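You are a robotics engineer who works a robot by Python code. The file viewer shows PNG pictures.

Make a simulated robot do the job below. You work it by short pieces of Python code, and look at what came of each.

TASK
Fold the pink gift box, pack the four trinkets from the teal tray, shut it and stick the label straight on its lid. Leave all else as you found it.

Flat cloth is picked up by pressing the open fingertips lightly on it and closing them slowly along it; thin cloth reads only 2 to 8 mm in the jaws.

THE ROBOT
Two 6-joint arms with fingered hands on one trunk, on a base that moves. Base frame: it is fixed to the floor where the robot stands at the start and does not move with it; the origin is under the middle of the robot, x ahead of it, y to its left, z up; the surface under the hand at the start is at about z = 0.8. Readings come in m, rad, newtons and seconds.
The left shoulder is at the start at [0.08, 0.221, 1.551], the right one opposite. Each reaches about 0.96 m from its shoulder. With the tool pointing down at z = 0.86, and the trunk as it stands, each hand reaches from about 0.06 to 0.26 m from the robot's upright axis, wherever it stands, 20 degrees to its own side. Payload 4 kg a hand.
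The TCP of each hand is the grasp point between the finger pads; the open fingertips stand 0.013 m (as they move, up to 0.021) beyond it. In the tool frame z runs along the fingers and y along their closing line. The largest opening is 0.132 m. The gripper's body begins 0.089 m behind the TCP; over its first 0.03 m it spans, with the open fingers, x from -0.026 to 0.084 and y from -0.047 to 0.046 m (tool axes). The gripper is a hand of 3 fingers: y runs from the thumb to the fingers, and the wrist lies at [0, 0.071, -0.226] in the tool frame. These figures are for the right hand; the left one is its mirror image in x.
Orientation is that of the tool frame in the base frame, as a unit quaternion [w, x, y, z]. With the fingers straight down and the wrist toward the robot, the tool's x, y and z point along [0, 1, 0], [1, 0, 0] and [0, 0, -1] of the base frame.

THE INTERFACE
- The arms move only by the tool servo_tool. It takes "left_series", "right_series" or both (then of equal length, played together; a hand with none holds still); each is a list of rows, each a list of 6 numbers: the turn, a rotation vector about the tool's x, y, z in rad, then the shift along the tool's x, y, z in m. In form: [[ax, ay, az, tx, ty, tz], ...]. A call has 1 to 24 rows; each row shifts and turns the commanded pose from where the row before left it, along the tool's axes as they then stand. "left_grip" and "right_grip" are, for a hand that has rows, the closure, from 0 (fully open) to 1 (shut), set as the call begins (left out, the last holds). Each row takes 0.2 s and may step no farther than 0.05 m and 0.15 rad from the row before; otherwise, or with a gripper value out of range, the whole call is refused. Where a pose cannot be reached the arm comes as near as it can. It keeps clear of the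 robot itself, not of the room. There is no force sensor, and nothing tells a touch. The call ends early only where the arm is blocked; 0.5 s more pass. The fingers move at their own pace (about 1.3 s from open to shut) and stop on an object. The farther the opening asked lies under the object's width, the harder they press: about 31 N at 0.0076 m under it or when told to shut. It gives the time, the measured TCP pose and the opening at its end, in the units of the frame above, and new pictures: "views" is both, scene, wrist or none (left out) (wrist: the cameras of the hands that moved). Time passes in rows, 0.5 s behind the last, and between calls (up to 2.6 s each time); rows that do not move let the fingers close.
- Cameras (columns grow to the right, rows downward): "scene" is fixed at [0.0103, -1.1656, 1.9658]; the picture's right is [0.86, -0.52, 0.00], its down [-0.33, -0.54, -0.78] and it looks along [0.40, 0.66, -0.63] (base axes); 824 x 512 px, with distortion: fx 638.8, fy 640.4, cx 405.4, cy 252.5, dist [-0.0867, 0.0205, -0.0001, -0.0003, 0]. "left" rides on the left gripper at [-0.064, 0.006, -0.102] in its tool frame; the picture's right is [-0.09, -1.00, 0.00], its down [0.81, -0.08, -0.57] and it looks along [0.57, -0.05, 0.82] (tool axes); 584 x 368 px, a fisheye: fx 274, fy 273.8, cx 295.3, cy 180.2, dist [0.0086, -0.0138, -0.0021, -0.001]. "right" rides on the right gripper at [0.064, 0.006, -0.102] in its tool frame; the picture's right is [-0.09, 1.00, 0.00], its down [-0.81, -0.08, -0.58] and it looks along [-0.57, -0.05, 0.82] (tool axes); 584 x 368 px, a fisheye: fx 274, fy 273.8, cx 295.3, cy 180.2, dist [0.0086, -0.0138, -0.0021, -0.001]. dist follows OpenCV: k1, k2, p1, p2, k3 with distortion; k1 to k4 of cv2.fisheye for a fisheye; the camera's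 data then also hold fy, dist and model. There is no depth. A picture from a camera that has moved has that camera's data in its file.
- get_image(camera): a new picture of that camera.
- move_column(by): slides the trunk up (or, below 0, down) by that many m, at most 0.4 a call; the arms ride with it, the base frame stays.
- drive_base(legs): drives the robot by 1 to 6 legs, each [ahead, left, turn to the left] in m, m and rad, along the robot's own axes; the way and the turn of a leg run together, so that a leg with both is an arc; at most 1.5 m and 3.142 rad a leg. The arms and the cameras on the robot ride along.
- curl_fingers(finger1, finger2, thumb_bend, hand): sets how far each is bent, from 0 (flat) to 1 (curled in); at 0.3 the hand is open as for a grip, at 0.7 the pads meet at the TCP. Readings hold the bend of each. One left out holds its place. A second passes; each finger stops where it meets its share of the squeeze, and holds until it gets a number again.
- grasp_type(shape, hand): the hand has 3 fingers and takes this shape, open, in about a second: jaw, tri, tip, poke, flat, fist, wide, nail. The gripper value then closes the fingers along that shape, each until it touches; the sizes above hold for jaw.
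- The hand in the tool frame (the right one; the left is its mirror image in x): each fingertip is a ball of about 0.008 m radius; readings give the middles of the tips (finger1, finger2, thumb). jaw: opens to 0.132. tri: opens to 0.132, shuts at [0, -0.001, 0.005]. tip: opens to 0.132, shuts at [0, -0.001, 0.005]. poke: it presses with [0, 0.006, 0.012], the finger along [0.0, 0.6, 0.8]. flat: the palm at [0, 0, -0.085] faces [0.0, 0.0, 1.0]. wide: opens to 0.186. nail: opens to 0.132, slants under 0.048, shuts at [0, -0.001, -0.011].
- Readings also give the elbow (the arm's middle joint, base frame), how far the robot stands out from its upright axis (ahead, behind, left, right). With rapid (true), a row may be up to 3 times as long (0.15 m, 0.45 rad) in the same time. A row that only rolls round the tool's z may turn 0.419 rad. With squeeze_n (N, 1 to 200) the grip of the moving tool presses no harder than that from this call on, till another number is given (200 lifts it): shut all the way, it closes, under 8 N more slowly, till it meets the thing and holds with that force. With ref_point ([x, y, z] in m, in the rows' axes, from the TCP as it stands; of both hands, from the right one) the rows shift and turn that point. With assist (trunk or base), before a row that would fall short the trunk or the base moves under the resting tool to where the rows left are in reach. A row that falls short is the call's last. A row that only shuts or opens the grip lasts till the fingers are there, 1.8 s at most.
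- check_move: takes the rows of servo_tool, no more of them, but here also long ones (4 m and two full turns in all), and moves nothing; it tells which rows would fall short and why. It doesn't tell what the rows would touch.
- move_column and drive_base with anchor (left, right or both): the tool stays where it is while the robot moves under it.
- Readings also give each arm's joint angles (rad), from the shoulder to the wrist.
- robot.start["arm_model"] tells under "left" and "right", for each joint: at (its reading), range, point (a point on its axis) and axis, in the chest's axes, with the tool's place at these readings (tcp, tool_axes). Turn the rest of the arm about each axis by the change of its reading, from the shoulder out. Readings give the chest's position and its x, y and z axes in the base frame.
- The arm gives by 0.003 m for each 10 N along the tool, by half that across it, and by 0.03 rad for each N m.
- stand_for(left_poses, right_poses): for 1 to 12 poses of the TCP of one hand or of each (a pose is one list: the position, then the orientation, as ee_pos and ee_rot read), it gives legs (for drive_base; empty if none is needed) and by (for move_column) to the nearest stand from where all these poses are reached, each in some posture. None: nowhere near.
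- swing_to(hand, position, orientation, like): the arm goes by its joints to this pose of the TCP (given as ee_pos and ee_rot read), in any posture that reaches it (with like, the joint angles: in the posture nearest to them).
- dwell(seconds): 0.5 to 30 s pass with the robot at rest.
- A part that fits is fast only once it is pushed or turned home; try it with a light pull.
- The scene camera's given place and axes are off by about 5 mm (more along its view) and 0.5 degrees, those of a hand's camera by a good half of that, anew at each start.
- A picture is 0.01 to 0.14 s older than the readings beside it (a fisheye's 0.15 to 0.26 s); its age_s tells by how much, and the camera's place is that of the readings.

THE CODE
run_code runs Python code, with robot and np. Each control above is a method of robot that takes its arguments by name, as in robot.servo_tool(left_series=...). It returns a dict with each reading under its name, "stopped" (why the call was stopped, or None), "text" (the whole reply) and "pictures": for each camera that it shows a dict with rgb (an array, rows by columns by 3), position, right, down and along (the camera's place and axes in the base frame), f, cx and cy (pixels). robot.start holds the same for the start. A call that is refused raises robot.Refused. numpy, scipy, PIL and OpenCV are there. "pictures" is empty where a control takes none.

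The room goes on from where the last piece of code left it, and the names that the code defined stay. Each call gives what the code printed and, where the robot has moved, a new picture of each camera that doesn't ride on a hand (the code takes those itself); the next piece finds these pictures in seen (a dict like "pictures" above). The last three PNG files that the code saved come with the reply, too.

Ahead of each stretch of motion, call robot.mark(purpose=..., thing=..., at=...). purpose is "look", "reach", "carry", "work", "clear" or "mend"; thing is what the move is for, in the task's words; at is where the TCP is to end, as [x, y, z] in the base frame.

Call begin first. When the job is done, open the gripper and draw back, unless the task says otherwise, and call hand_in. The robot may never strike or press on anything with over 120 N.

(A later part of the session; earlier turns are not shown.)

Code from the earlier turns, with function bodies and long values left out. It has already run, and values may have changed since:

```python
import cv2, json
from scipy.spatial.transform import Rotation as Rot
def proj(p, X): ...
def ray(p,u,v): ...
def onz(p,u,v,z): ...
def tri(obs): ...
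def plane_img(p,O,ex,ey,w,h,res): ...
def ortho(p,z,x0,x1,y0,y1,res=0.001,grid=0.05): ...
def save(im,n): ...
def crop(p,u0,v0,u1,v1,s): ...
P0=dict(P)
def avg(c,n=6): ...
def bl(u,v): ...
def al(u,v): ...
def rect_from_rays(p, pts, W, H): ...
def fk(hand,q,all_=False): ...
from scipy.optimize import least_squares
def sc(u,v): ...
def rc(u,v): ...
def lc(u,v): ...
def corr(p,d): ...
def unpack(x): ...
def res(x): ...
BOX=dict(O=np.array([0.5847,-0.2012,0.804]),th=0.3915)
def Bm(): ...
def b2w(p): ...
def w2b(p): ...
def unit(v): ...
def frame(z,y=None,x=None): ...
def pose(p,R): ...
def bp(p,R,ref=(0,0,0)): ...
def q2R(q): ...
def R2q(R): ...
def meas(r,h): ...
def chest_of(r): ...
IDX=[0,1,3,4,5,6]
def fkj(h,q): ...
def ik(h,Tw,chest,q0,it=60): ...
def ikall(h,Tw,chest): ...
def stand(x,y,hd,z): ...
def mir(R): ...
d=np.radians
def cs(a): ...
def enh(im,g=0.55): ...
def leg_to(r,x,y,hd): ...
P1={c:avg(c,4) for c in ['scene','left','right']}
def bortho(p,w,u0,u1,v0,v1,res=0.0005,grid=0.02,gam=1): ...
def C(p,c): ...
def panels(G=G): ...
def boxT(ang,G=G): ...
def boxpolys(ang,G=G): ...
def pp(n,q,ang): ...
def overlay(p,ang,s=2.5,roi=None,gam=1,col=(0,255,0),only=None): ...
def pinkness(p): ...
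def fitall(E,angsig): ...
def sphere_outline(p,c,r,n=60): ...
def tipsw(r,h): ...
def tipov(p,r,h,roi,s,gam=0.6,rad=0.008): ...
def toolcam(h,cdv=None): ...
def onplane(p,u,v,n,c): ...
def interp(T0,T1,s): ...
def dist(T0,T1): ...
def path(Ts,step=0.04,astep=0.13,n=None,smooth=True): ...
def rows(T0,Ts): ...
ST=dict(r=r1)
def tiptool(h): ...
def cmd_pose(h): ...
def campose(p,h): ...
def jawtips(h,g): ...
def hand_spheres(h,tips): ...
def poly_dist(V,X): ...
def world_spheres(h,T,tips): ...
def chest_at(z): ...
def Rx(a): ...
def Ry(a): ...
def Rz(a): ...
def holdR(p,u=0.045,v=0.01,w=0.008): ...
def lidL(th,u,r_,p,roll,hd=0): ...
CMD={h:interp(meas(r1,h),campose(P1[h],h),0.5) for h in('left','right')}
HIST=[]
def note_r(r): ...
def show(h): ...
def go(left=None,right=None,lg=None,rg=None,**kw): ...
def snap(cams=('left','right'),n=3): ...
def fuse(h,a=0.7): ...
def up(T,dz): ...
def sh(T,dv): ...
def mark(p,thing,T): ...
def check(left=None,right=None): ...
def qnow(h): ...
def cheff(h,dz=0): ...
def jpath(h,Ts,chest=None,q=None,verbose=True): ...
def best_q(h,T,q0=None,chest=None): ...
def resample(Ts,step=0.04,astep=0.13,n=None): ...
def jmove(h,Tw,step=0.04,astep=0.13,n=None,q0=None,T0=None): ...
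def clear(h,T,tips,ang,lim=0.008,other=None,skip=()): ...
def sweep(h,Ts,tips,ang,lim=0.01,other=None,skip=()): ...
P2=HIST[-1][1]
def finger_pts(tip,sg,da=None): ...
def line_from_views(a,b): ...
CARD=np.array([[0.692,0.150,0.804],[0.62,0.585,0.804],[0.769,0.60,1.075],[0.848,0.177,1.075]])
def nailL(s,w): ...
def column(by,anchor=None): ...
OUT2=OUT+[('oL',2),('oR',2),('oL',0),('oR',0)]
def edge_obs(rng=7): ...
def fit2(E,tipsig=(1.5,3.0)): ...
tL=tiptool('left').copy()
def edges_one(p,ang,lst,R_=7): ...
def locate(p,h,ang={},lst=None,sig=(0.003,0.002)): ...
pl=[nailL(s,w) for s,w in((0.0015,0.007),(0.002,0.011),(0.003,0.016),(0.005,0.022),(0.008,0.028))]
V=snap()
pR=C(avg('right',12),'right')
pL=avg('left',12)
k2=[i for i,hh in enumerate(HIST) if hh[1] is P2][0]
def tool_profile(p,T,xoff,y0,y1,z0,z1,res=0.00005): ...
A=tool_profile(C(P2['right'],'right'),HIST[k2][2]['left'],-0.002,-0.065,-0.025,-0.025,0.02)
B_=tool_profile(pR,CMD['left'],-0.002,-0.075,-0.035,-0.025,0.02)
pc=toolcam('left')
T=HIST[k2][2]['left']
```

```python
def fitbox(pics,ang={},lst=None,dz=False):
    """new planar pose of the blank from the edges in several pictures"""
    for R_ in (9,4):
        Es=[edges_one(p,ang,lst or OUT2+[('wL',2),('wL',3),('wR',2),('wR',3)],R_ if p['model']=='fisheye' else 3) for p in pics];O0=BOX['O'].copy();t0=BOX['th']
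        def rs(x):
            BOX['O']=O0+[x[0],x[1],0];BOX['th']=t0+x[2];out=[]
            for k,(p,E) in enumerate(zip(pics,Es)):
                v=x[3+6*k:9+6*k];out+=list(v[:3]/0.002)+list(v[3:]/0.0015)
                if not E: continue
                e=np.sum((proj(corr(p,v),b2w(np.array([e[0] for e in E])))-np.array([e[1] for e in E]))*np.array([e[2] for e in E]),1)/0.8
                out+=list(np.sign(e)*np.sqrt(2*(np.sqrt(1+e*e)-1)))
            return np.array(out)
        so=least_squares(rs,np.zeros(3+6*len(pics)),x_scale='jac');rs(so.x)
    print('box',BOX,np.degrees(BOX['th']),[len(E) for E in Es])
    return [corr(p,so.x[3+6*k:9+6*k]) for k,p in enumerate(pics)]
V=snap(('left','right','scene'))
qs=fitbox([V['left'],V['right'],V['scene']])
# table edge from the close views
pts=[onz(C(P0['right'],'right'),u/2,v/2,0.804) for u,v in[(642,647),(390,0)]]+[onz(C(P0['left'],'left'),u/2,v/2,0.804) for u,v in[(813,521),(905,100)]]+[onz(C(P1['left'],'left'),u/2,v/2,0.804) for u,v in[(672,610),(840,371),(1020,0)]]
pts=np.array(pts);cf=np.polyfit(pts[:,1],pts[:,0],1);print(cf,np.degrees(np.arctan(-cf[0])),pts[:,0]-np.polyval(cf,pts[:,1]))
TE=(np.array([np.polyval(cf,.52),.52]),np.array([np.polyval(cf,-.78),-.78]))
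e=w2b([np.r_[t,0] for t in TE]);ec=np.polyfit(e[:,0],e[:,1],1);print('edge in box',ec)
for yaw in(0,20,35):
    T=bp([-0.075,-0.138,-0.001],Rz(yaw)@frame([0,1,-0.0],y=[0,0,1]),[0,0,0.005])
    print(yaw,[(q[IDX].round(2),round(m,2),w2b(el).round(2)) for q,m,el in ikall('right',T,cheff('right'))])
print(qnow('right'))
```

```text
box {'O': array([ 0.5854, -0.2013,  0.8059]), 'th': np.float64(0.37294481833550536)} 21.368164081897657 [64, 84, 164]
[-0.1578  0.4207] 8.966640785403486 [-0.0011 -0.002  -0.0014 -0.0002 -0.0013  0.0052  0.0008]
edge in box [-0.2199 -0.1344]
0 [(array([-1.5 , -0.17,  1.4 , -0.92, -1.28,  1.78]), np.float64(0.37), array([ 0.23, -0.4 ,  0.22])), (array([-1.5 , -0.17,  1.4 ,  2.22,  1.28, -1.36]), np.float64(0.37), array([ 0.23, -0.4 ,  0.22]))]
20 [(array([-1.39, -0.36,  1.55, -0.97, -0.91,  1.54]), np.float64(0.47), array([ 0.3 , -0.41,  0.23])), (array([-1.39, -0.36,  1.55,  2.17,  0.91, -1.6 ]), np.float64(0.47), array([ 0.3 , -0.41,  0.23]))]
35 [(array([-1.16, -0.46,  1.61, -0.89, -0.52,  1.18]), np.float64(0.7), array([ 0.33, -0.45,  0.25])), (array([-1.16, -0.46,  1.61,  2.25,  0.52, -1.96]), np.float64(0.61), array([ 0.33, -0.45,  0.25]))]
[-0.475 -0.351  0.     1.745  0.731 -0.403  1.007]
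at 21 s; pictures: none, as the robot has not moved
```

```python
gP=0.68;tP=jawtips('right',gP)
RP=Rz(35)@frame([0,1,0],y=[0,0,1]);PP=np.array([-0.078,-0.1345,-0.001]);zP=RP[:,2]
TP=bp(PP,RP,[0,0,0.005])
TP0=bp(PP-0.04*zP,RP,[0,0,0.005])
Wa=sh(holdR(28,w=0.05),[-0.01,-0.04,0])
Wb=interp(Wa,TP0,0.75);Wb[:3,3]=b2w([-0.04,-0.175,0.045])
pr=jmove('right',[Wa,Wb,TP0],0.035,0.12)
jpath('right',pr);print(sweep('right',pr[1:],[jawtips('right',min(gP,0.45+0.1*i)) for i in range(len(pr))],{},0.02))
print(clear('right',TP,jawtips('right',1),{},0.01),clear('right',TP,tP,{},0.01))
def thumbL(X,p,hd=0,roll=0,tip=None):
    R=Rx(roll)@Rz(hd)@frame([np.cos(d(p)),0,-np.sin(d(p))],y=[0,0,1]);return bp(X,R,tL[2] if tip is None else tip)
TLw=thumbL([-0.205,0.183,0.03],18,6)
pl=path([CMD['left'],TLw],n=6);jpath('left',pl);print(sweep('left',pl,tL,{},0.03))
check(pl+[pl[-1]]*(len(pr)-len(pl)),pr)
print([w2b(T[:3,3]).round(3).tolist() for T in pr])
```

```text
right n 17 bad [] margin 0.45 maxstep 0.26 end [-1.3  -0.52  1.65 -0.99 -0.6   1.36] elbow [ 0.35 -0.44  0.25]
{'F:th_1': (8, 6), 'F:th_2': (6, 7), 'F:th_tip': (8, 7), 'table:th_2': (11, 6), 'table:th_tip': (12, 6), 'table:th_1': (20, 5)}
{'F:f1_2': 2, 'F:f1_tip': -1, 'F:f2_2': 2, 'F:f2_tip': -1, 'F:th_2': 5, 'F:th_tip': 2, 'table:f2_2': 8, 'table:f2_tip': 4, 'table:th_tip': 10} {'table:th_tip': 10}
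left n 6 bad [] margin 0.46 maxstep 0.10 end [ 0.29  0.59  0.85  0.55 -1.54 -1.78] elbow [-0.29 -0.16  0.3 ]
{'wL:th_2': (23, 0), 'wL:th_tip': (21, 0), 'table:th_2': (23, 0), 'table:th_tip': (22, 0), 'table:th_1': (29, 4)}
every row is in reach
left fingertips at the last pose, as now bent (base frame): [[0.686, 0.021, 0.938], [0.707, 0.032, 0.938], [0.681, 0.058, 0.834]]
right fingertips at the last pose, as now bent (base frame): [[0.399, -0.205, 0.848], [0.419, -0.218, 0.848], [0.409, -0.212, 0.759]]
[[0.044, -0.006, 0.042], [0.035, -0.03, 0.058], [0.026, -0.047, 0.053], [0.016, -0.062, 0.048], [0.006, -0.077, 0.044], [-0.002, -0.091, 0.041], [-0.01, -0.105, 0.039], [-0.017, -0.118, 0.038], [-0.023, -0.13, 0.039], [-0.028, -0.142, 0.04], [-0.034, -0.153, 0.043], [-0.038, -0.164, 0.046], [-0.041, -0.173, 0.047], [-0.041, -0.175, 0.037], [-0.045, -0.174, 0.027], [-0.049, -0.173, 0.014], [-0.052, -0.171, -0.001]]
at 21 s; pictures: scene
```

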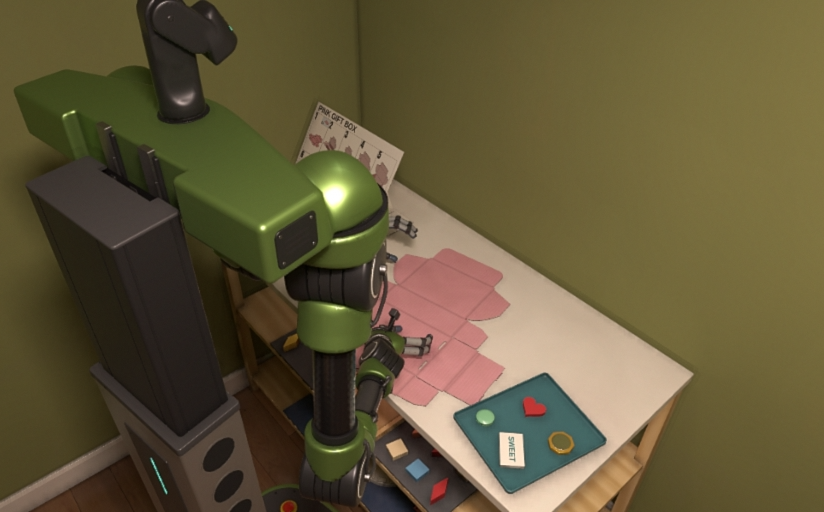

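```python
n=len(pr);pr=[up(T,0.012*np.sin(np.pi*min(1,(i+1)/14))) for i,T in enumerate(pr)]
mark('mend','pink gift box',TP0)
go(pl,pr,rg=gP);fuse('left');fuse('right')
V=snap()
save(np.vstack([overlay(V['left'],{},2),overlay(V['right'],{},2)]),'a.png')
```

```text
left t 25.6 tcp [-0.1945  0.1845  0.083 ] err mm [-2.   0.2 -0.4] deg [-0.   0.   0.1] gap 0.0919 q [ 0.29  0.58  0.86  0.55 -1.54 -1.78] 
   tips tool [[-12.5, 53.0, 5.5], [12.9, 54.2, 5.6], [-0.4, -55.6, 4.5]] box [[-171.7, 174.4, 131.7], [-173.9, 199.7, 132.8], [-207.3, 182.7, 28.7]]
right t 25.6 tcp [-0.0514 -0.1717 -0.001 ] err mm [ 0.8 -0.4 -0. ] deg [-0.   0.2  0.1] gap 0.0417 q [-1.29 -0.52  1.64 -0.98 -0.59  1.35] 
   tips tool [[11.9, 29.3, 4.8], [-12.1, 28.8, 4.6], [0.1, -29.9, 3.5]] box [[-63.8, -174.6, 28.3], [-44.1, -161.0, 27.7], [-53.6, -168.9, -30.9]]
fuse left [-1.4  0.3 -0.3]
fuse right [ 0.3 -0.4 -0.1]
at 26 s; pictures: scene, a.png
```

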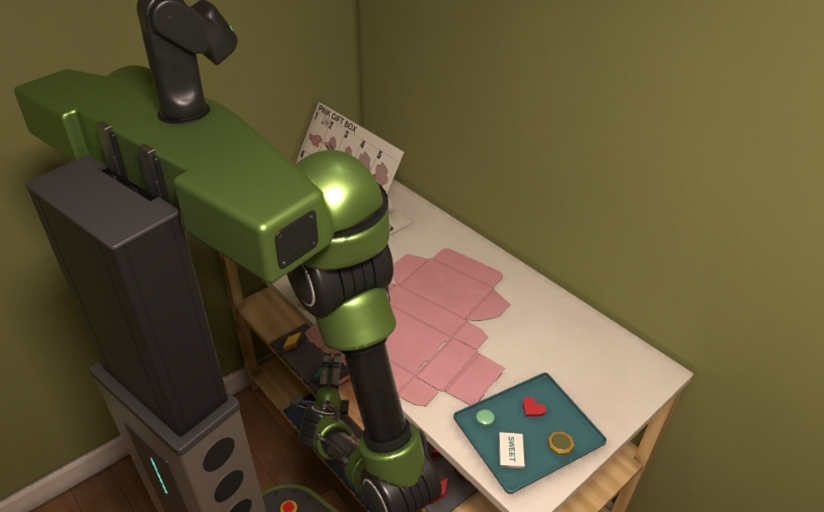

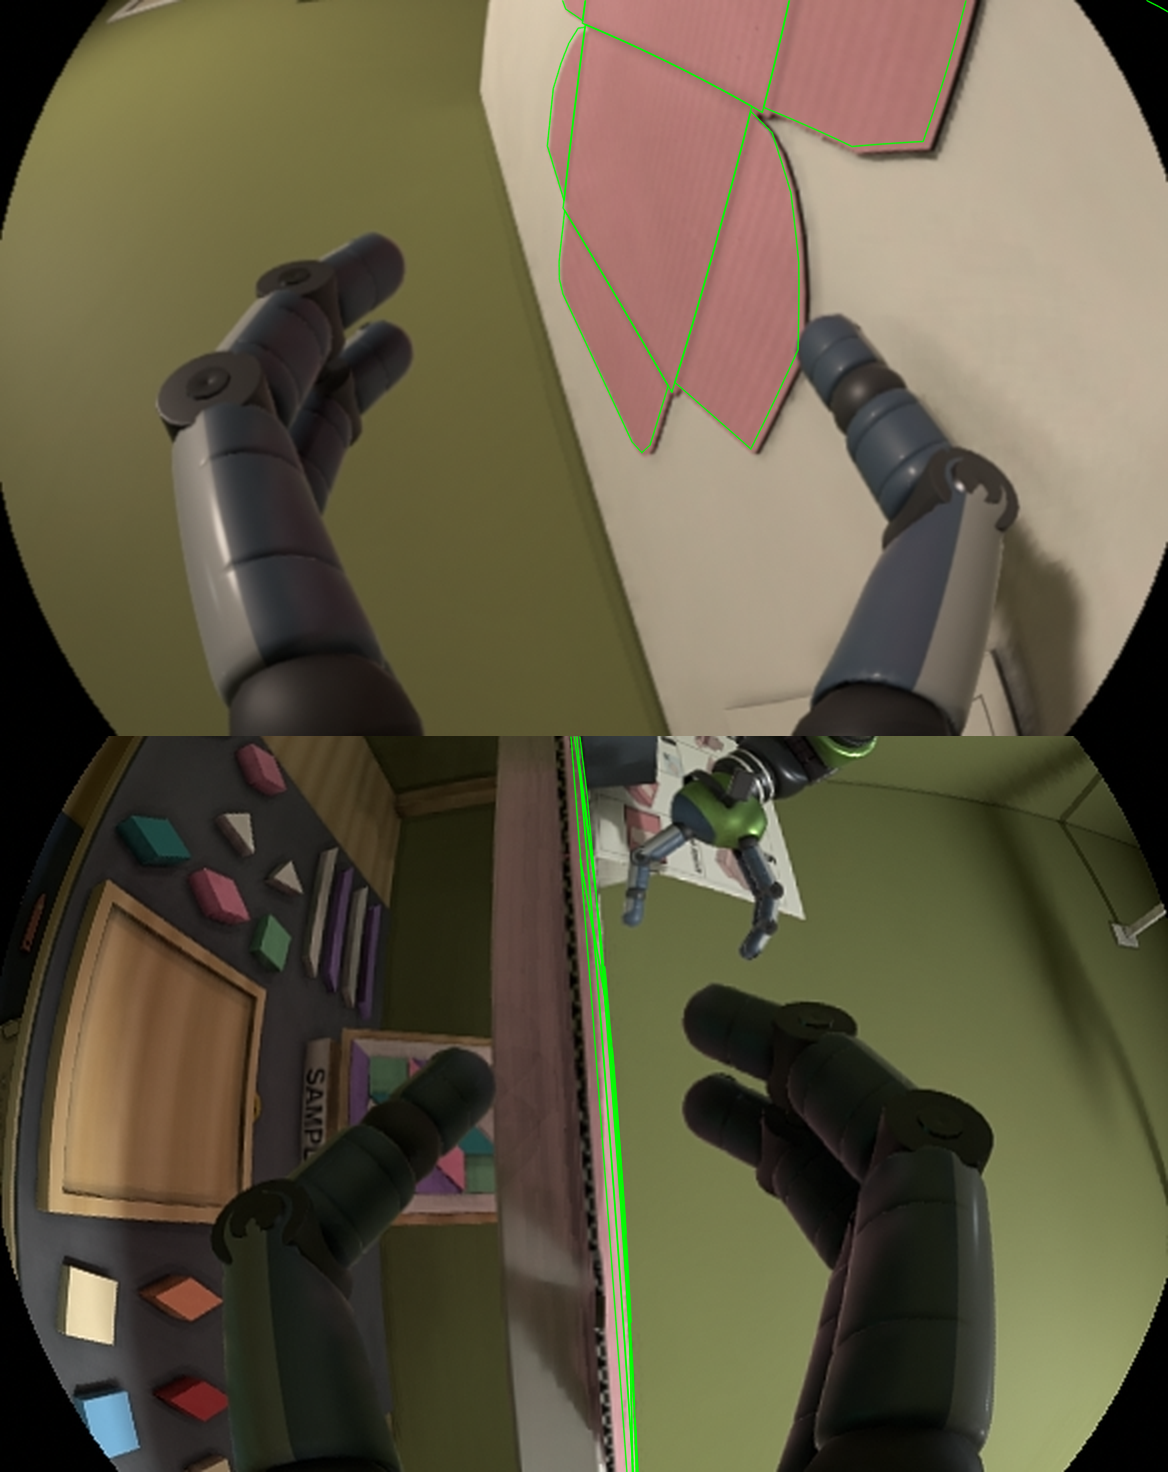

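```python
p=V['right']
a=np.rot90(enh(crop(p,265,0,335,184,9),0.6));b_=np.rot90(enh(crop(p,275,184,345,368,9),0.6))
save(np.vstack([a,b_]).copy(),'a.png')
print(w2b(p['position']))
for (u,v) in[(576/2,(900-736)/2),(590/2,(1150-736)/2),(601/2,(1300-736)/2)]:
    print(w2b(onplane(p,u,v,Bm()[:,1],Bm()[:,1]@b2w([0,-0.1515,0]))))
```

```text
[-0.0499 -0.2898  0.0055]
[-0.102  -0.1515 -0.0018]
[-0.0364 -0.1515 -0.0031]
[ 0.004  -0.1515 -0.0033]
at 26 s; pictures: a.png
```

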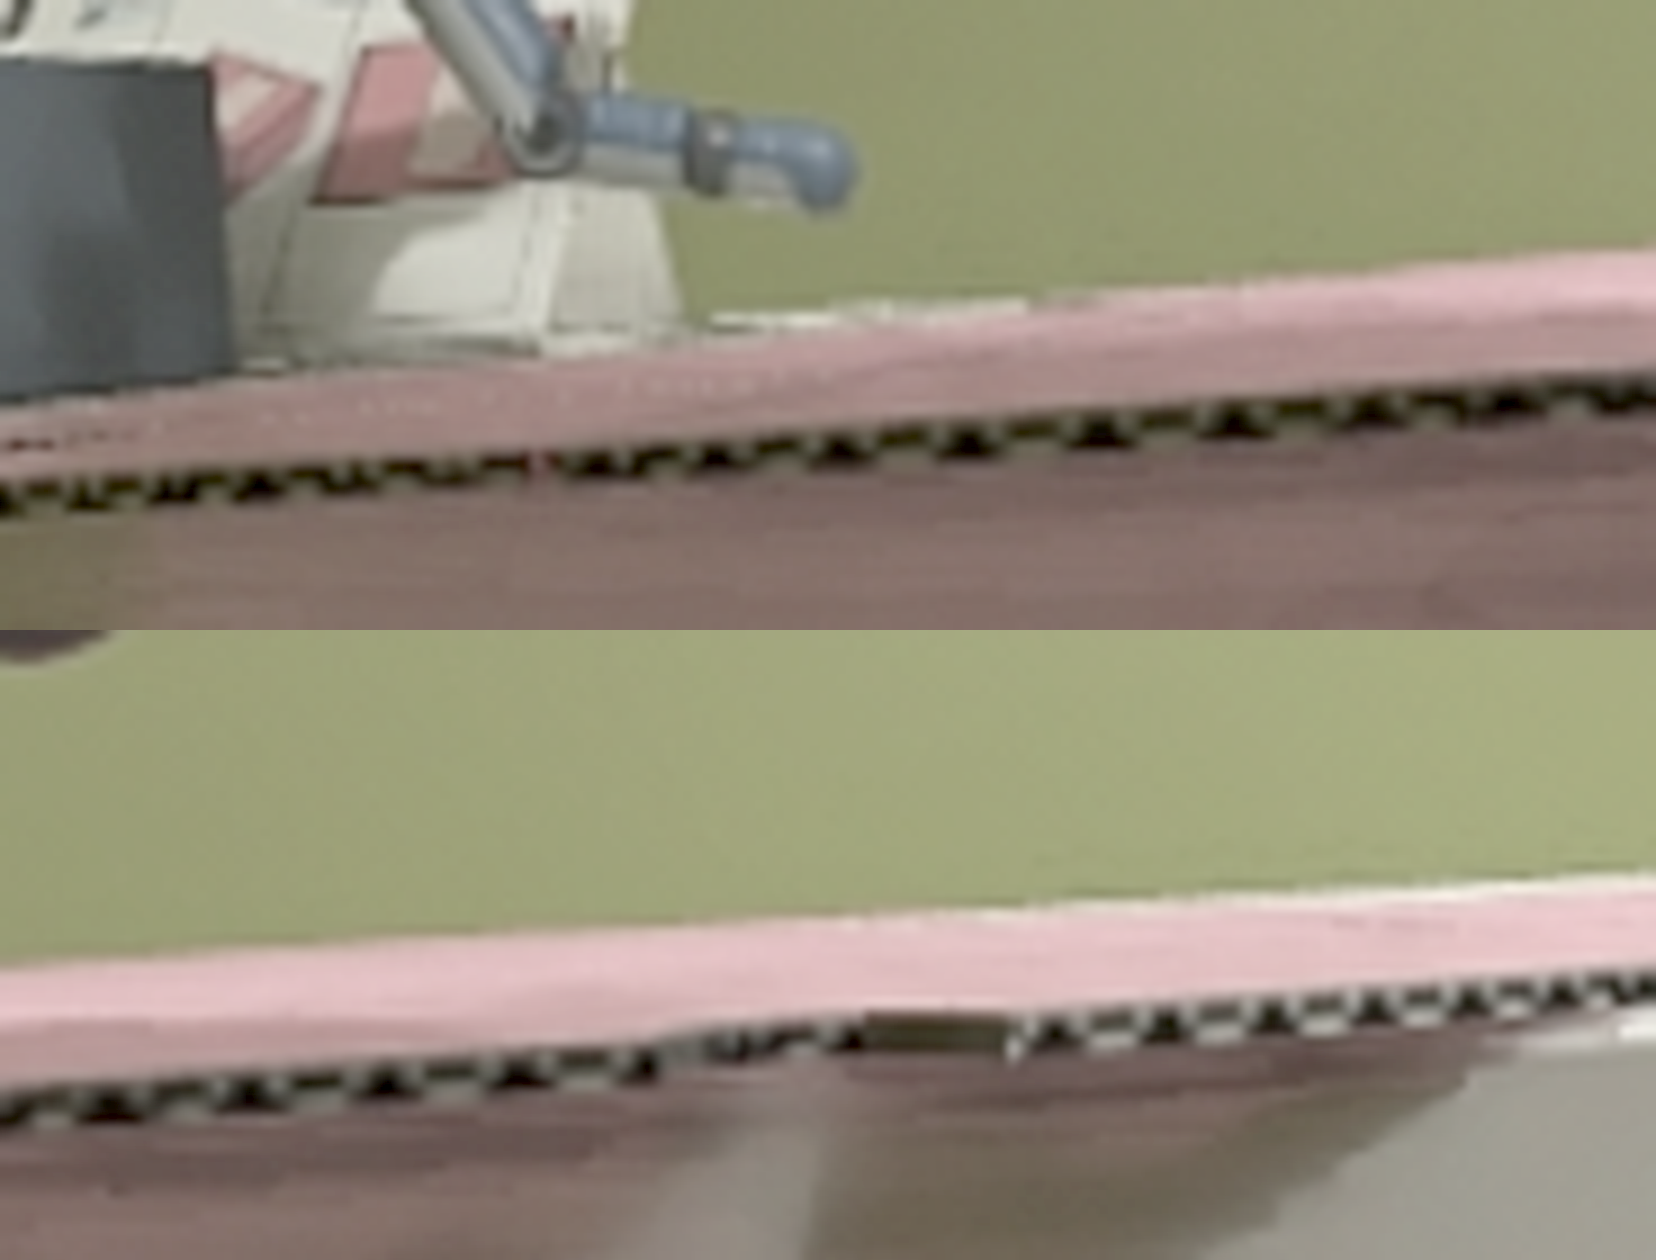

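```python
PP[2]=-0.0012;TP=bp(PP,RP,[0,0,0.005])
mark('reach','pink gift box',TP)
go(right=path([CMD['right'],TP],n=3))
go(right=[TP],rg=1.0,squeeze_n=20)
V=snap()
save(np.vstack([overlay(V['left'],{},2),enh(crop(V['right'],0,0,584,368,2),0.7)]),'a.png')
```

```text
right t 26.6 tcp [-0.0741 -0.1386 -0.0009] err mm [1.  0.  0.3] deg [-0.1  0.1  0. ] gap 0.0417 q [-1.14 -0.44  1.6  -0.87 -0.51  1.14] 
   tips tool [[11.9, 29.3, 4.8], [-12.1, 28.8, 4.6], [0.1, -29.9, 3.5]] box [[-86.6, -141.4, 28.4], [-66.8, -127.8, 27.8], [-76.2, -135.8, -30.8]]
right t 29.2 tcp [-0.0738 -0.1385 -0.0009] err mm [1.3 0.1 0.3] deg [0.  0.2 0.2] gap 0.0021 q [-1.14 -0.44  1.6  -0.87 -0.51  1.14] 
   tips tool [[12.2, 4.8, 3.3], [-12.5, 4.9, 5.0], [-0.4, -8.9, 2.8]] box [[-85.7, -142.8, 3.9], [-66.5, -127.2, 3.9], [-75.2, -135.9, -9.8]]
at 29 s; pictures: scene, a.png
```

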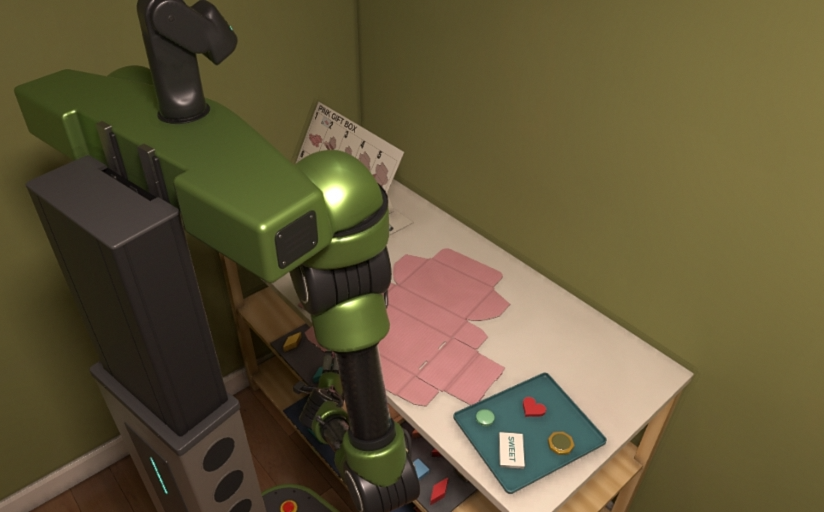

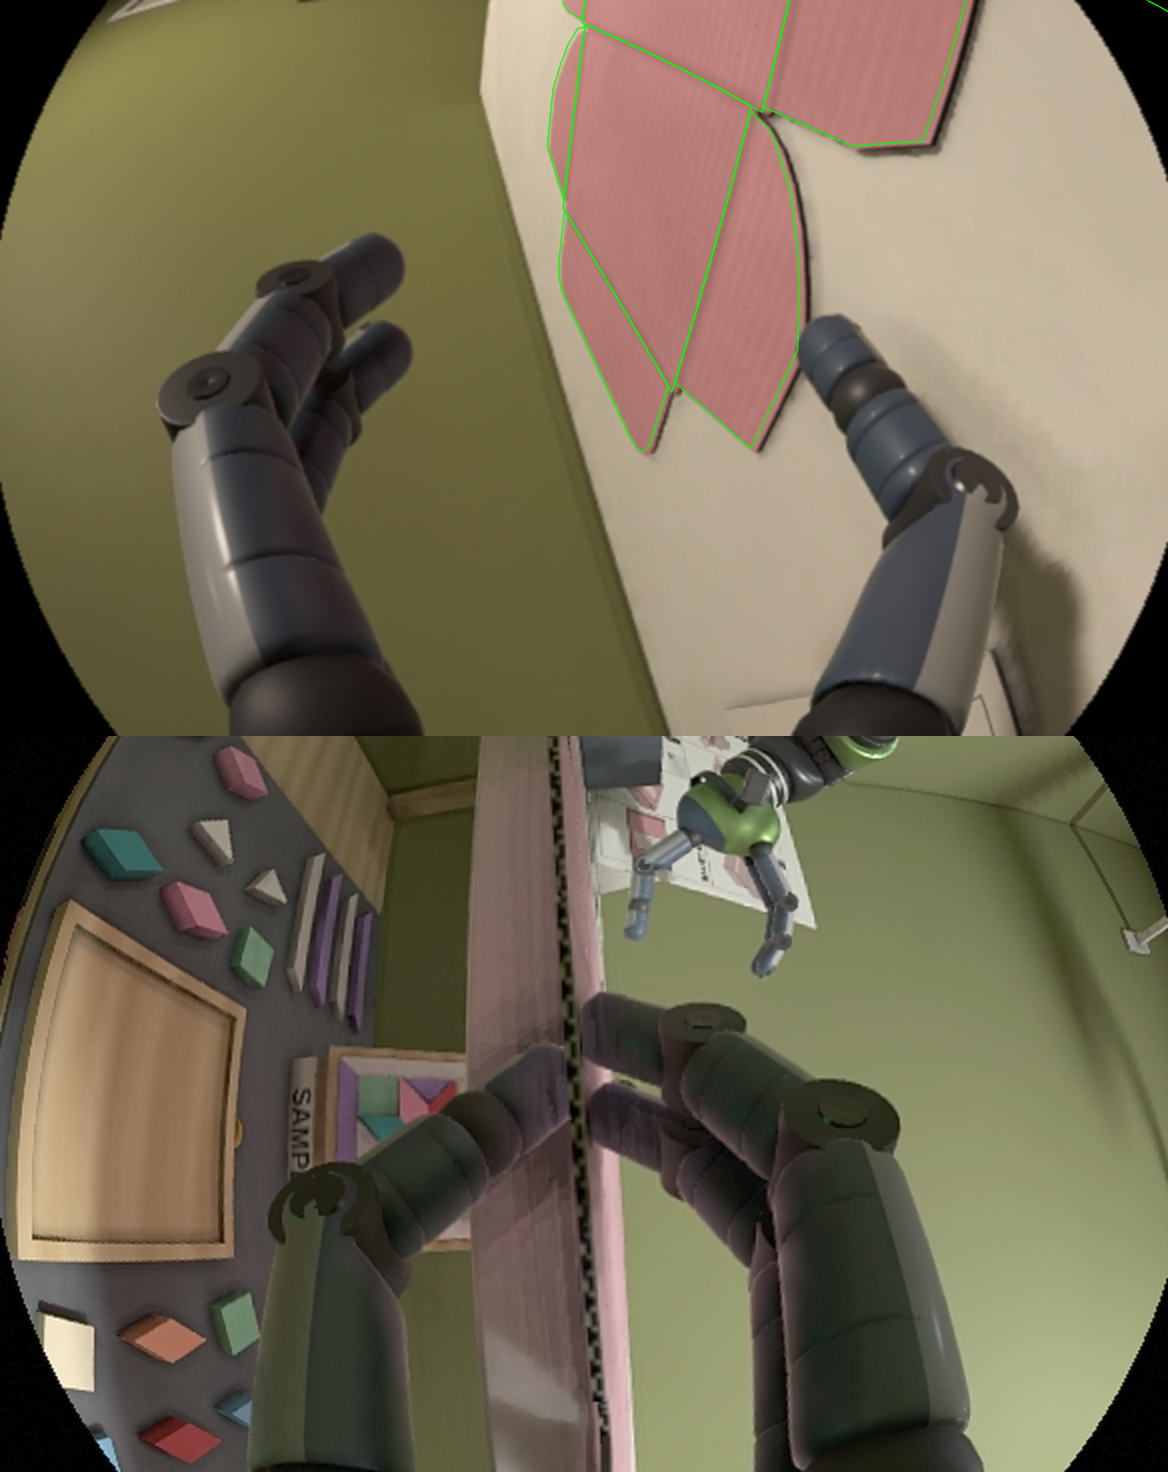

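```python
def about(T,pb,Rb,dv=(0,0,0)):
    """turn pose T about box point pb by Rb (box axes), then shift"""
    Rw=Bm()@Rb@Bm().T;pw=b2w(pb);return sh(pose(pw-Rw@pw,Rw)@T,dv)
TPl=about(TP,PP,Ry(13)@Rx(-6),[-0.02,0,0.052])
D=TPl@np.linalg.inv(TP)
print({n:w2b(b2w(v)@D[:3,:3].T+D[:3,3])[:,2].round(3).tolist() for n,v in boxpolys({}).items() if n in('base','B','wL','iL','iR','tuck','wR')})
TLw2=thumbL([-0.228,0.187,0.016],18,3)
print(clear('left',np.linalg.inv(D)@TLw2,tL,{},0.03,skip=('table',)),clear('left',TLw2,tL,{},0.03))
pr=path([TP,about(TP,PP,Ry(3)@Rx(-2),[-0.008,0,0.014]),TPl],n=7);pl=path([CMD['left'],TLw2],n=4)
jpath('right',pr);jpath('left',pl)
mark('work','pink gift box',TPl)
go(pl,pr)
V=snap()
save(np.vstack([overlay(V['left'],{},2),enh(crop(V['right'],0,0,584,368,2),0.7)]),'a.png')
```

```text
{'base': [0.055, 0.002, -0.014, 0.039], 'B': [0.039, -0.013, -0.02, 0.031], 'tuck': [0.013, -0.033, -0.038, -0.038, -0.035, 0.002, 0.005, 0.008], 'iR': [-0.017, -0.033, -0.048, -0.032], 'wR': [-0.019, -0.023, -0.029, -0.034, -0.04, -0.046, -0.033], 'iL': [0.073, 0.089, 0.075, 0.058], 'wL': [0.029, 0.032, 0.035, 0.037, 0.037, 0.032, 0.015]}
{'card:th_0': 21, 'card:palm': 12, 'card:knob': 1} {'table:th_0': 30, 'table:th_1': 15, 'table:th_2': 10, 'table:th_tip': 10}
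right n 7 bad [] margin 0.68 maxstep 0.05 end [-1.11 -0.48  1.75 -0.58 -0.41  1.01] elbow [ 0.33 -0.46  0.25]
left n 4 bad [] margin 0.48 maxstep 0.08 end [ 0.32  0.7   0.6   0.54 -1.47 -1.92] elbow [-0.31 -0.13  0.33]
left t 32.0 tcp [-0.2152  0.1888  0.0673] err mm [ 0.2  1.2 -2.1] deg [ 0.1 -0.  -0.2] gap 0.0919 q [ 0.32  0.71  0.59  0.55 -1.46 -1.93] 
   tips tool [[-12.5, 53.0, 5.5], [12.9, 54.2, 5.6], [-0.4, -55.6, 4.5]] box [[-193.1, 177.3, 116.0], [-193.8, 202.7, 117.1], [-228.0, 187.9, 13.0]]
right t 32.0 tcp [-0.095  -0.1385  0.0494] err mm [ 0.1  0.1 -1.2] deg [ 0.2  0.2 -0. ] gap 0.0015 q [-1.11 -0.48  1.74 -0.6  -0.4   1.03] 
   tips tool [[11.7, 3.9, 3.4], [-11.7, 5.6, 4.9], [-0.4, -8.9, 2.8]] box [[-105.3, -142.0, 56.1], [-87.4, -127.2, 52.2], [-98.3, -136.9, 40.8]]
at 32 s; pictures: scene, a.png
```

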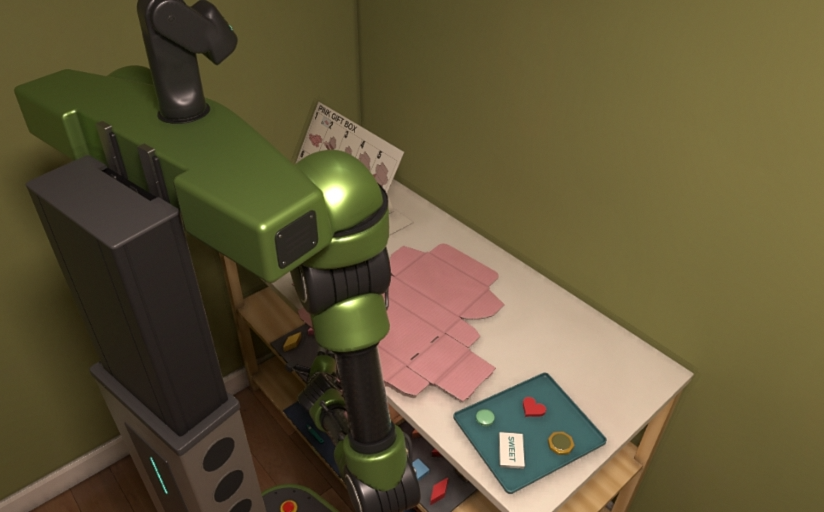

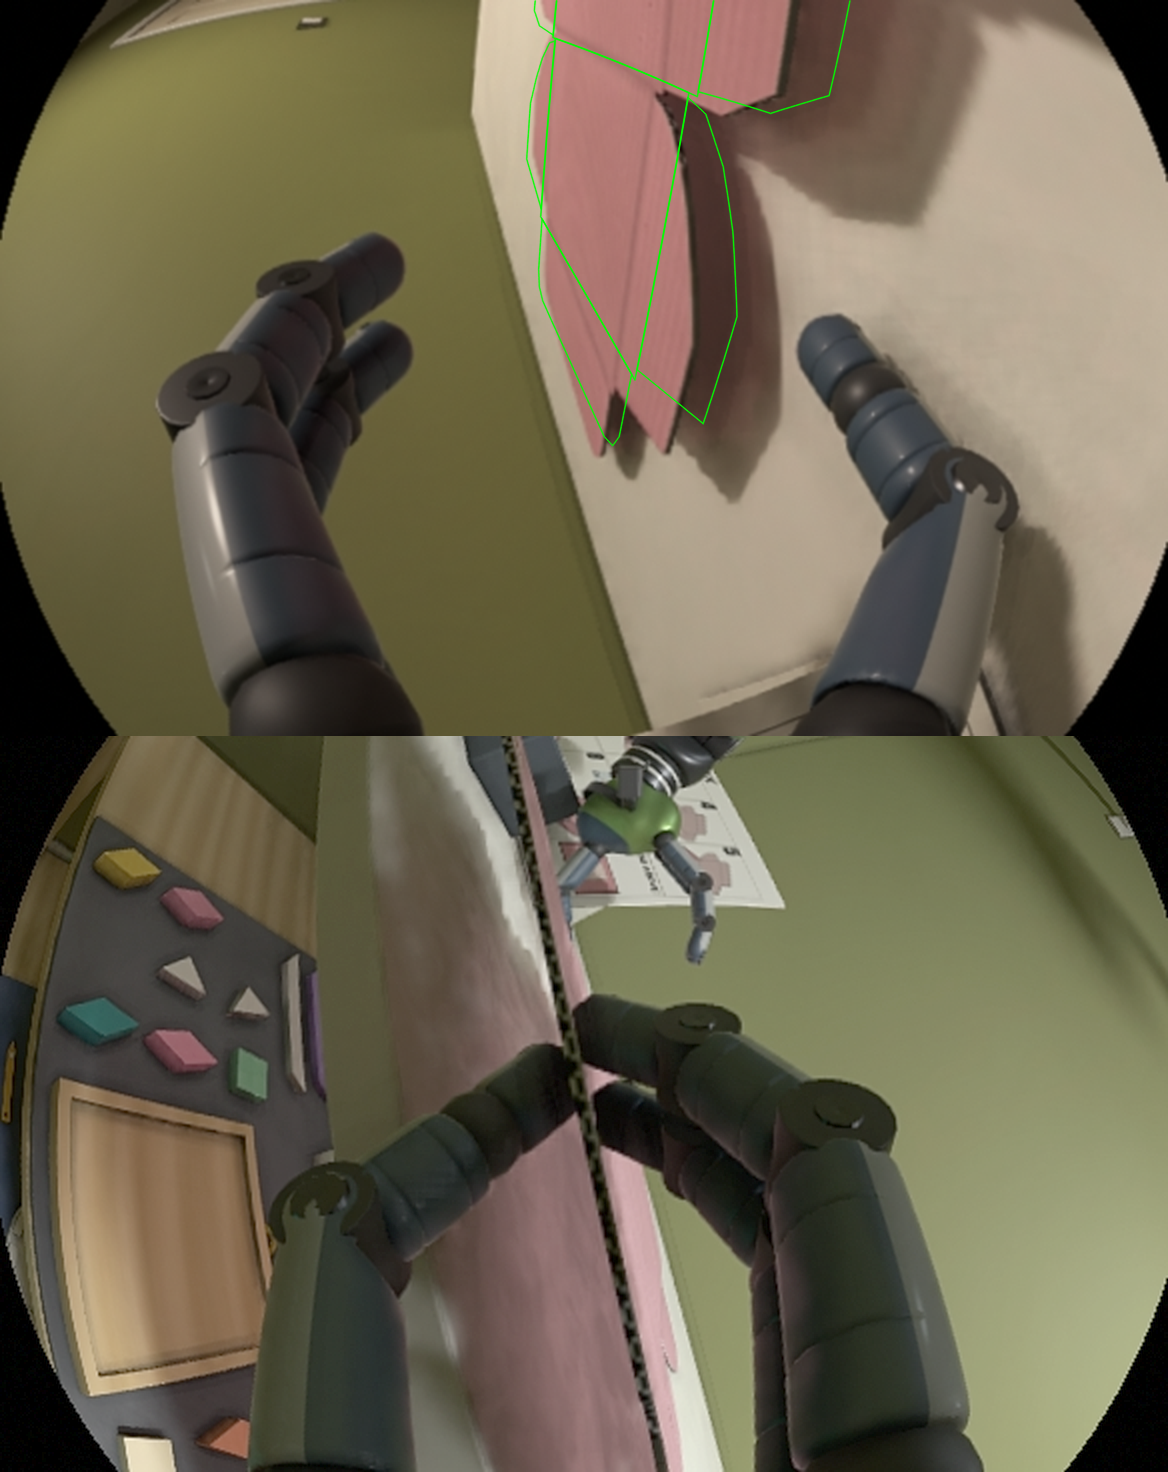

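```python
def onb(p,u,v,ax,val):
    n=Bm()[:,ax];e=np.zeros(3);e[ax]=val;return w2b(onplane(p,u,v,n,n@b2w(e)))
p=V['left'];Sn=C(avg('scene',4),'scene')
for nm,(u,v),vv in[('w1',(667,453),.2695),('w2',(692,352),.2165),('notch',(658,93),.153),('ear',(783,95),.133),('lidf',(614,390),.30)]:
    print(nm,onb(p,u/2,v/2,1,vv))
save(crop(Sn,380,230,530,410,6),'a.png')
print(np.abs(Sn['rgb'][100:160,310:400].astype(float)-HIST[2][1]['scene']['rgb'][100:160,310:400]).mean() if 'scene' in HIST[2][1] else [list(h[1]) for h in HIST])
```

```text
w1 [-0.1846  0.2695  0.0217]
w2 [-0.1894  0.2165  0.0266]
notch [-0.1082  0.153   0.0135]
ear [-0.2049  0.133   0.0297]
lidf [-0.1133  0.3     0.0136]
[['left', 'right'], ['left', 'right'], ['left', 'right'], ['left', 'right'], ['left', 'right'], ['left', 'right', 'scene'], ['left', 'right'], ['left', 'right'], ['left', 'right']]
at 32 s; pictures: a.png
```

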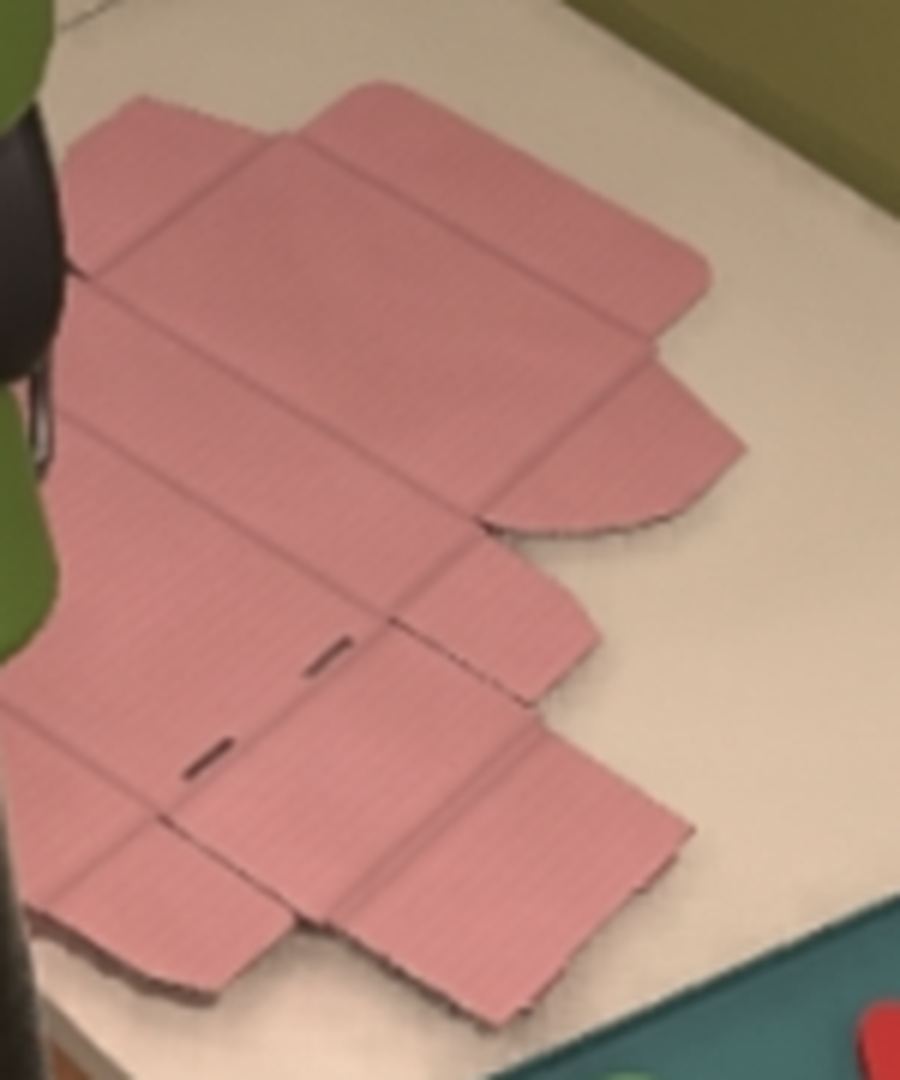

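```python
R1c=C(P1['right'],'right');R0c=C(P0['right'],'right');S0c=C(P0['scene'],'scene')
for nm,ob in dict(FL=[(S0c,907/2,832/2),(R0c,678/2,341/2)],BL=[(S0c,1093/2,745/2),(R0c,1105/2,340/2),(R1c,765/2,(775-736)/2)],BR=[(S0c,1213/2,882/2),(R1c,568/2,(1220-736)/2)],FR=[(S0c,1020/2,987/2),(R0c,655/2,613/2),(R1c,122/2,(1088-736)/2)]).items():
    print(nm,*tri(ob))
TLu=thumbL([-0.118,0.183,0.016],14,0)
pl=path([CMD['left'],thumbL([-0.185,0.184,0.0105],16,0),TLu],n=7)
jpath('left',pl);print(sweep('left',pl,tL,{},0.012,skip=('wL','lid','B','eBL')))
mark('reach','pink gift box',TLu)
go(pl)
V=snap()
save(np.vstack([crop(V['left'],0,0,584,368,2),enh(crop(V['right'],0,0,584,368,2),0.7)]),'a.png')
```

```text
FL [ 0.5635 -0.4821  0.8098] [np.float64(0.0005382030770867521), np.float64(0.0005382030770868)]
BL [ 0.8205 -0.499   0.8134] [np.float64(0.0020712985778625834), np.float64(0.0017620755980821596), np.float64(0.002881330006378874)]
BR [ 0.8045 -0.7111  0.8132] [np.float64(0.0026533862214142526), np.float64(0.0026533862214144334)]
FR [ 0.5508 -0.6977  0.8133] [np.float64(0.0012077920224545366), np.float64(0.0004076772127338366), np.float64(0.0009451277678632716)]
left n 7 bad [] margin 0.50 maxstep 0.04 end [ 0.16  0.64  0.67  0.63 -1.44 -1.84] elbow [-0.27 -0.13  0.32]
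{'table:th_1': (8, 2), 'table:th_2': (5, 1), 'table:th_tip': (4, 2)}
left t 34.0 tcp [-0.1096  0.1823  0.0686] err mm [-0.5 -0.7 -1.5] deg [ 0.2  0.1 -0.1] gap 0.0917 q [ 0.16  0.63  0.68  0.63 -1.44 -1.83] 
   tips tool [[-12.5, 53.0, 5.5], [12.9, 54.2, 5.6], [-0.4, -55.6, 4.5]] box [[-91.4, 169.6, 118.6], [-91.0, 195.0, 119.8], [-118.8, 182.2, 13.5]]
at 34 s; pictures: scene, a.png
```

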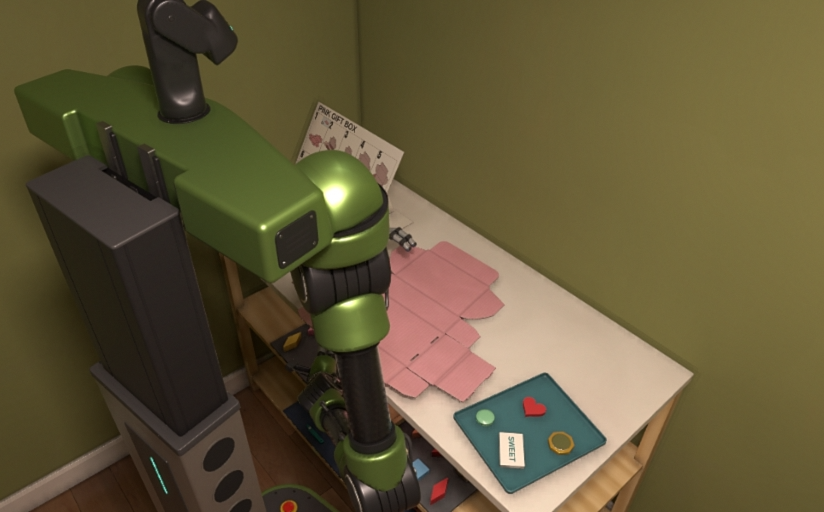

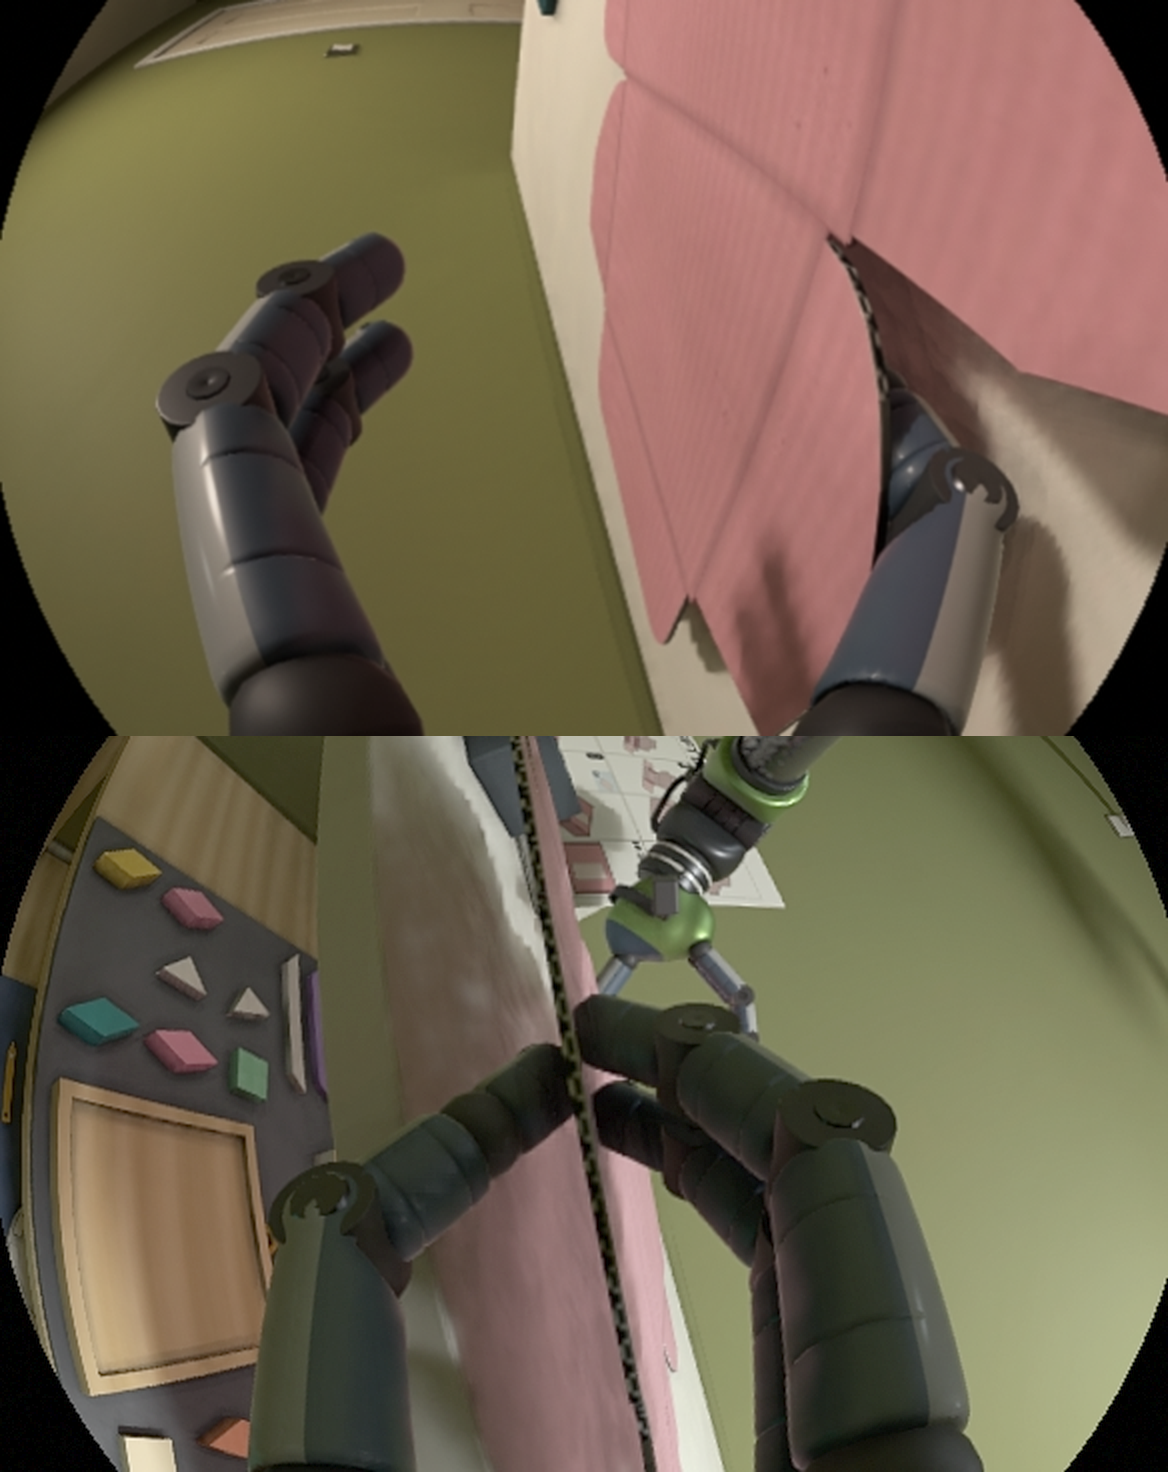

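```python
TRAY=np.array([[0.5635,-0.4821,0.814],[0.8205,-0.499,0.814],[0.8045,-0.7111,0.814],[0.5508,-0.6977,0.814]])
thT=np.arctan(-cf[0]);nT=np.array([np.cos(thT),np.sin(thT),0]);tT=np.array([np.sin(thT),-np.cos(thT),0]);nE=nT[0]*cf[1]
print('tray t,n',TRAY@tT,TRAY@nT-nE,'card',CARD[0]@tT,CARD[0]@nT-nE)
Ocur=b2w([-0.02,0,0]);On=(nE+0.054)*nT+0.262*tT+[0,0,BOX['O'][2]];dth=thT-BOX['th']
Rd=Rot.from_euler('z',dth).as_matrix();Dw=pose(On-Rd@Ocur,Rd)
x0_,y0_,h0_=ST['r']['robot x, y, heading'];pn=Dw@[x0_,y0_,0,1];lg=leg_to(ST['r'],pn[0],pn[1],h0_+dth);print(pn,lg)
from scipy.linalg import expm,logm
Lg=logm(Dw).real
for s in np.linspace(0,1,6):
    Ds=expm(Lg*s);cn=b2w([[0.255,-0.07,0],[0.255,0,0],[0.255,0.07,0]])@Ds[:3,:3].T+Ds[:3,3]
    print(round(s,1),poly_dist(TRAY,cn).round(3),clear('left',Ds@CMD['left'],tL,{},0.04,skip=tuple(panels())+('table',)))
```

```text
tray t,n [0.564  0.6208 0.8278 0.775 ] [0.0659 0.3171 0.2682 0.0197] card -0.04031219805296782 0.29133492614922774
[ 0.0363 -0.2653  0.      1.    ] [-0.07532616784068559, 0.11777742039407905, -0.21644741378660423]
0.0 [0.023 0.051 0.081] {}
0.2 [0.018 0.044 0.071] {}
0.4 [0.016 0.037 0.061] {}
0.6 [0.034 0.032 0.053] {}
0.8 [0.06  0.028 0.046] {}
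1.0 [0.087 0.031 0.04 ] {}
at 34 s; pictures: none, as the robot has not moved
```

```python
mark('carry','pink gift box',Dw@CMD['right'])
r=robot.drive_base(legs=[lg]);note_r(r);print(r['robot x, y, heading'],r['chest position'])
for h in CMD: CMD[h]=Dw@CMD[h]
BOX['O']=On.copy();BOX['th']=thT
fuse('left',1.0);fuse('right',1.0);show('left');show('right')
V=snap(('left','right','scene'))
save(np.vstack([crop(V['left'],0,0,584,368,2),enh(crop(V['right'],0,0,584,368,2),0.7)]),'a.png')
save(overlay(V['scene'],{},4,(280,220,560,450)),'b.png')
```

```text
[0.0359, -0.2663, 0.132] [0.0411, -0.2674, 1.4028]
fuse left [ 1.1  0.2 -1.5]
fuse right [ 1.2  0.3 -1.3]
left t 36.1 tcp [-0.0878  0.1832  0.0686] err mm [ 0.2  0.  -0. ] deg [0.  0.1 0. ] gap 0.0911 q [ 0.16  0.63  0.68  0.63 -1.44 -1.83] 
   tips tool [[-12.5, 53.0, 5.5], [12.9, 54.2, 5.6], [-0.5, -55.3, 4.6]] box [[-69.4, 170.6, 118.5], [-69.1, 196.0, 119.8], [-97.0, 183.0, 13.8]]
right t 36.1 tcp [-0.0742 -0.1381  0.0493] err mm [-0.3  0.2  0. ] deg [ 0. -0. -0.] gap 0.0021 q [-1.11 -0.48  1.74 -0.61 -0.41  1.03] 
   tips tool [[11.7, 3.9, 3.4], [-11.7, 5.6, 4.9], [-0.4, -8.9, 2.8]] box [[-84.5, -141.6, 56.0], [-66.7, -126.9, 52.1], [-77.5, -136.5, 40.7]]
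at 36 s; pictures: scene, a.png, b.png
```

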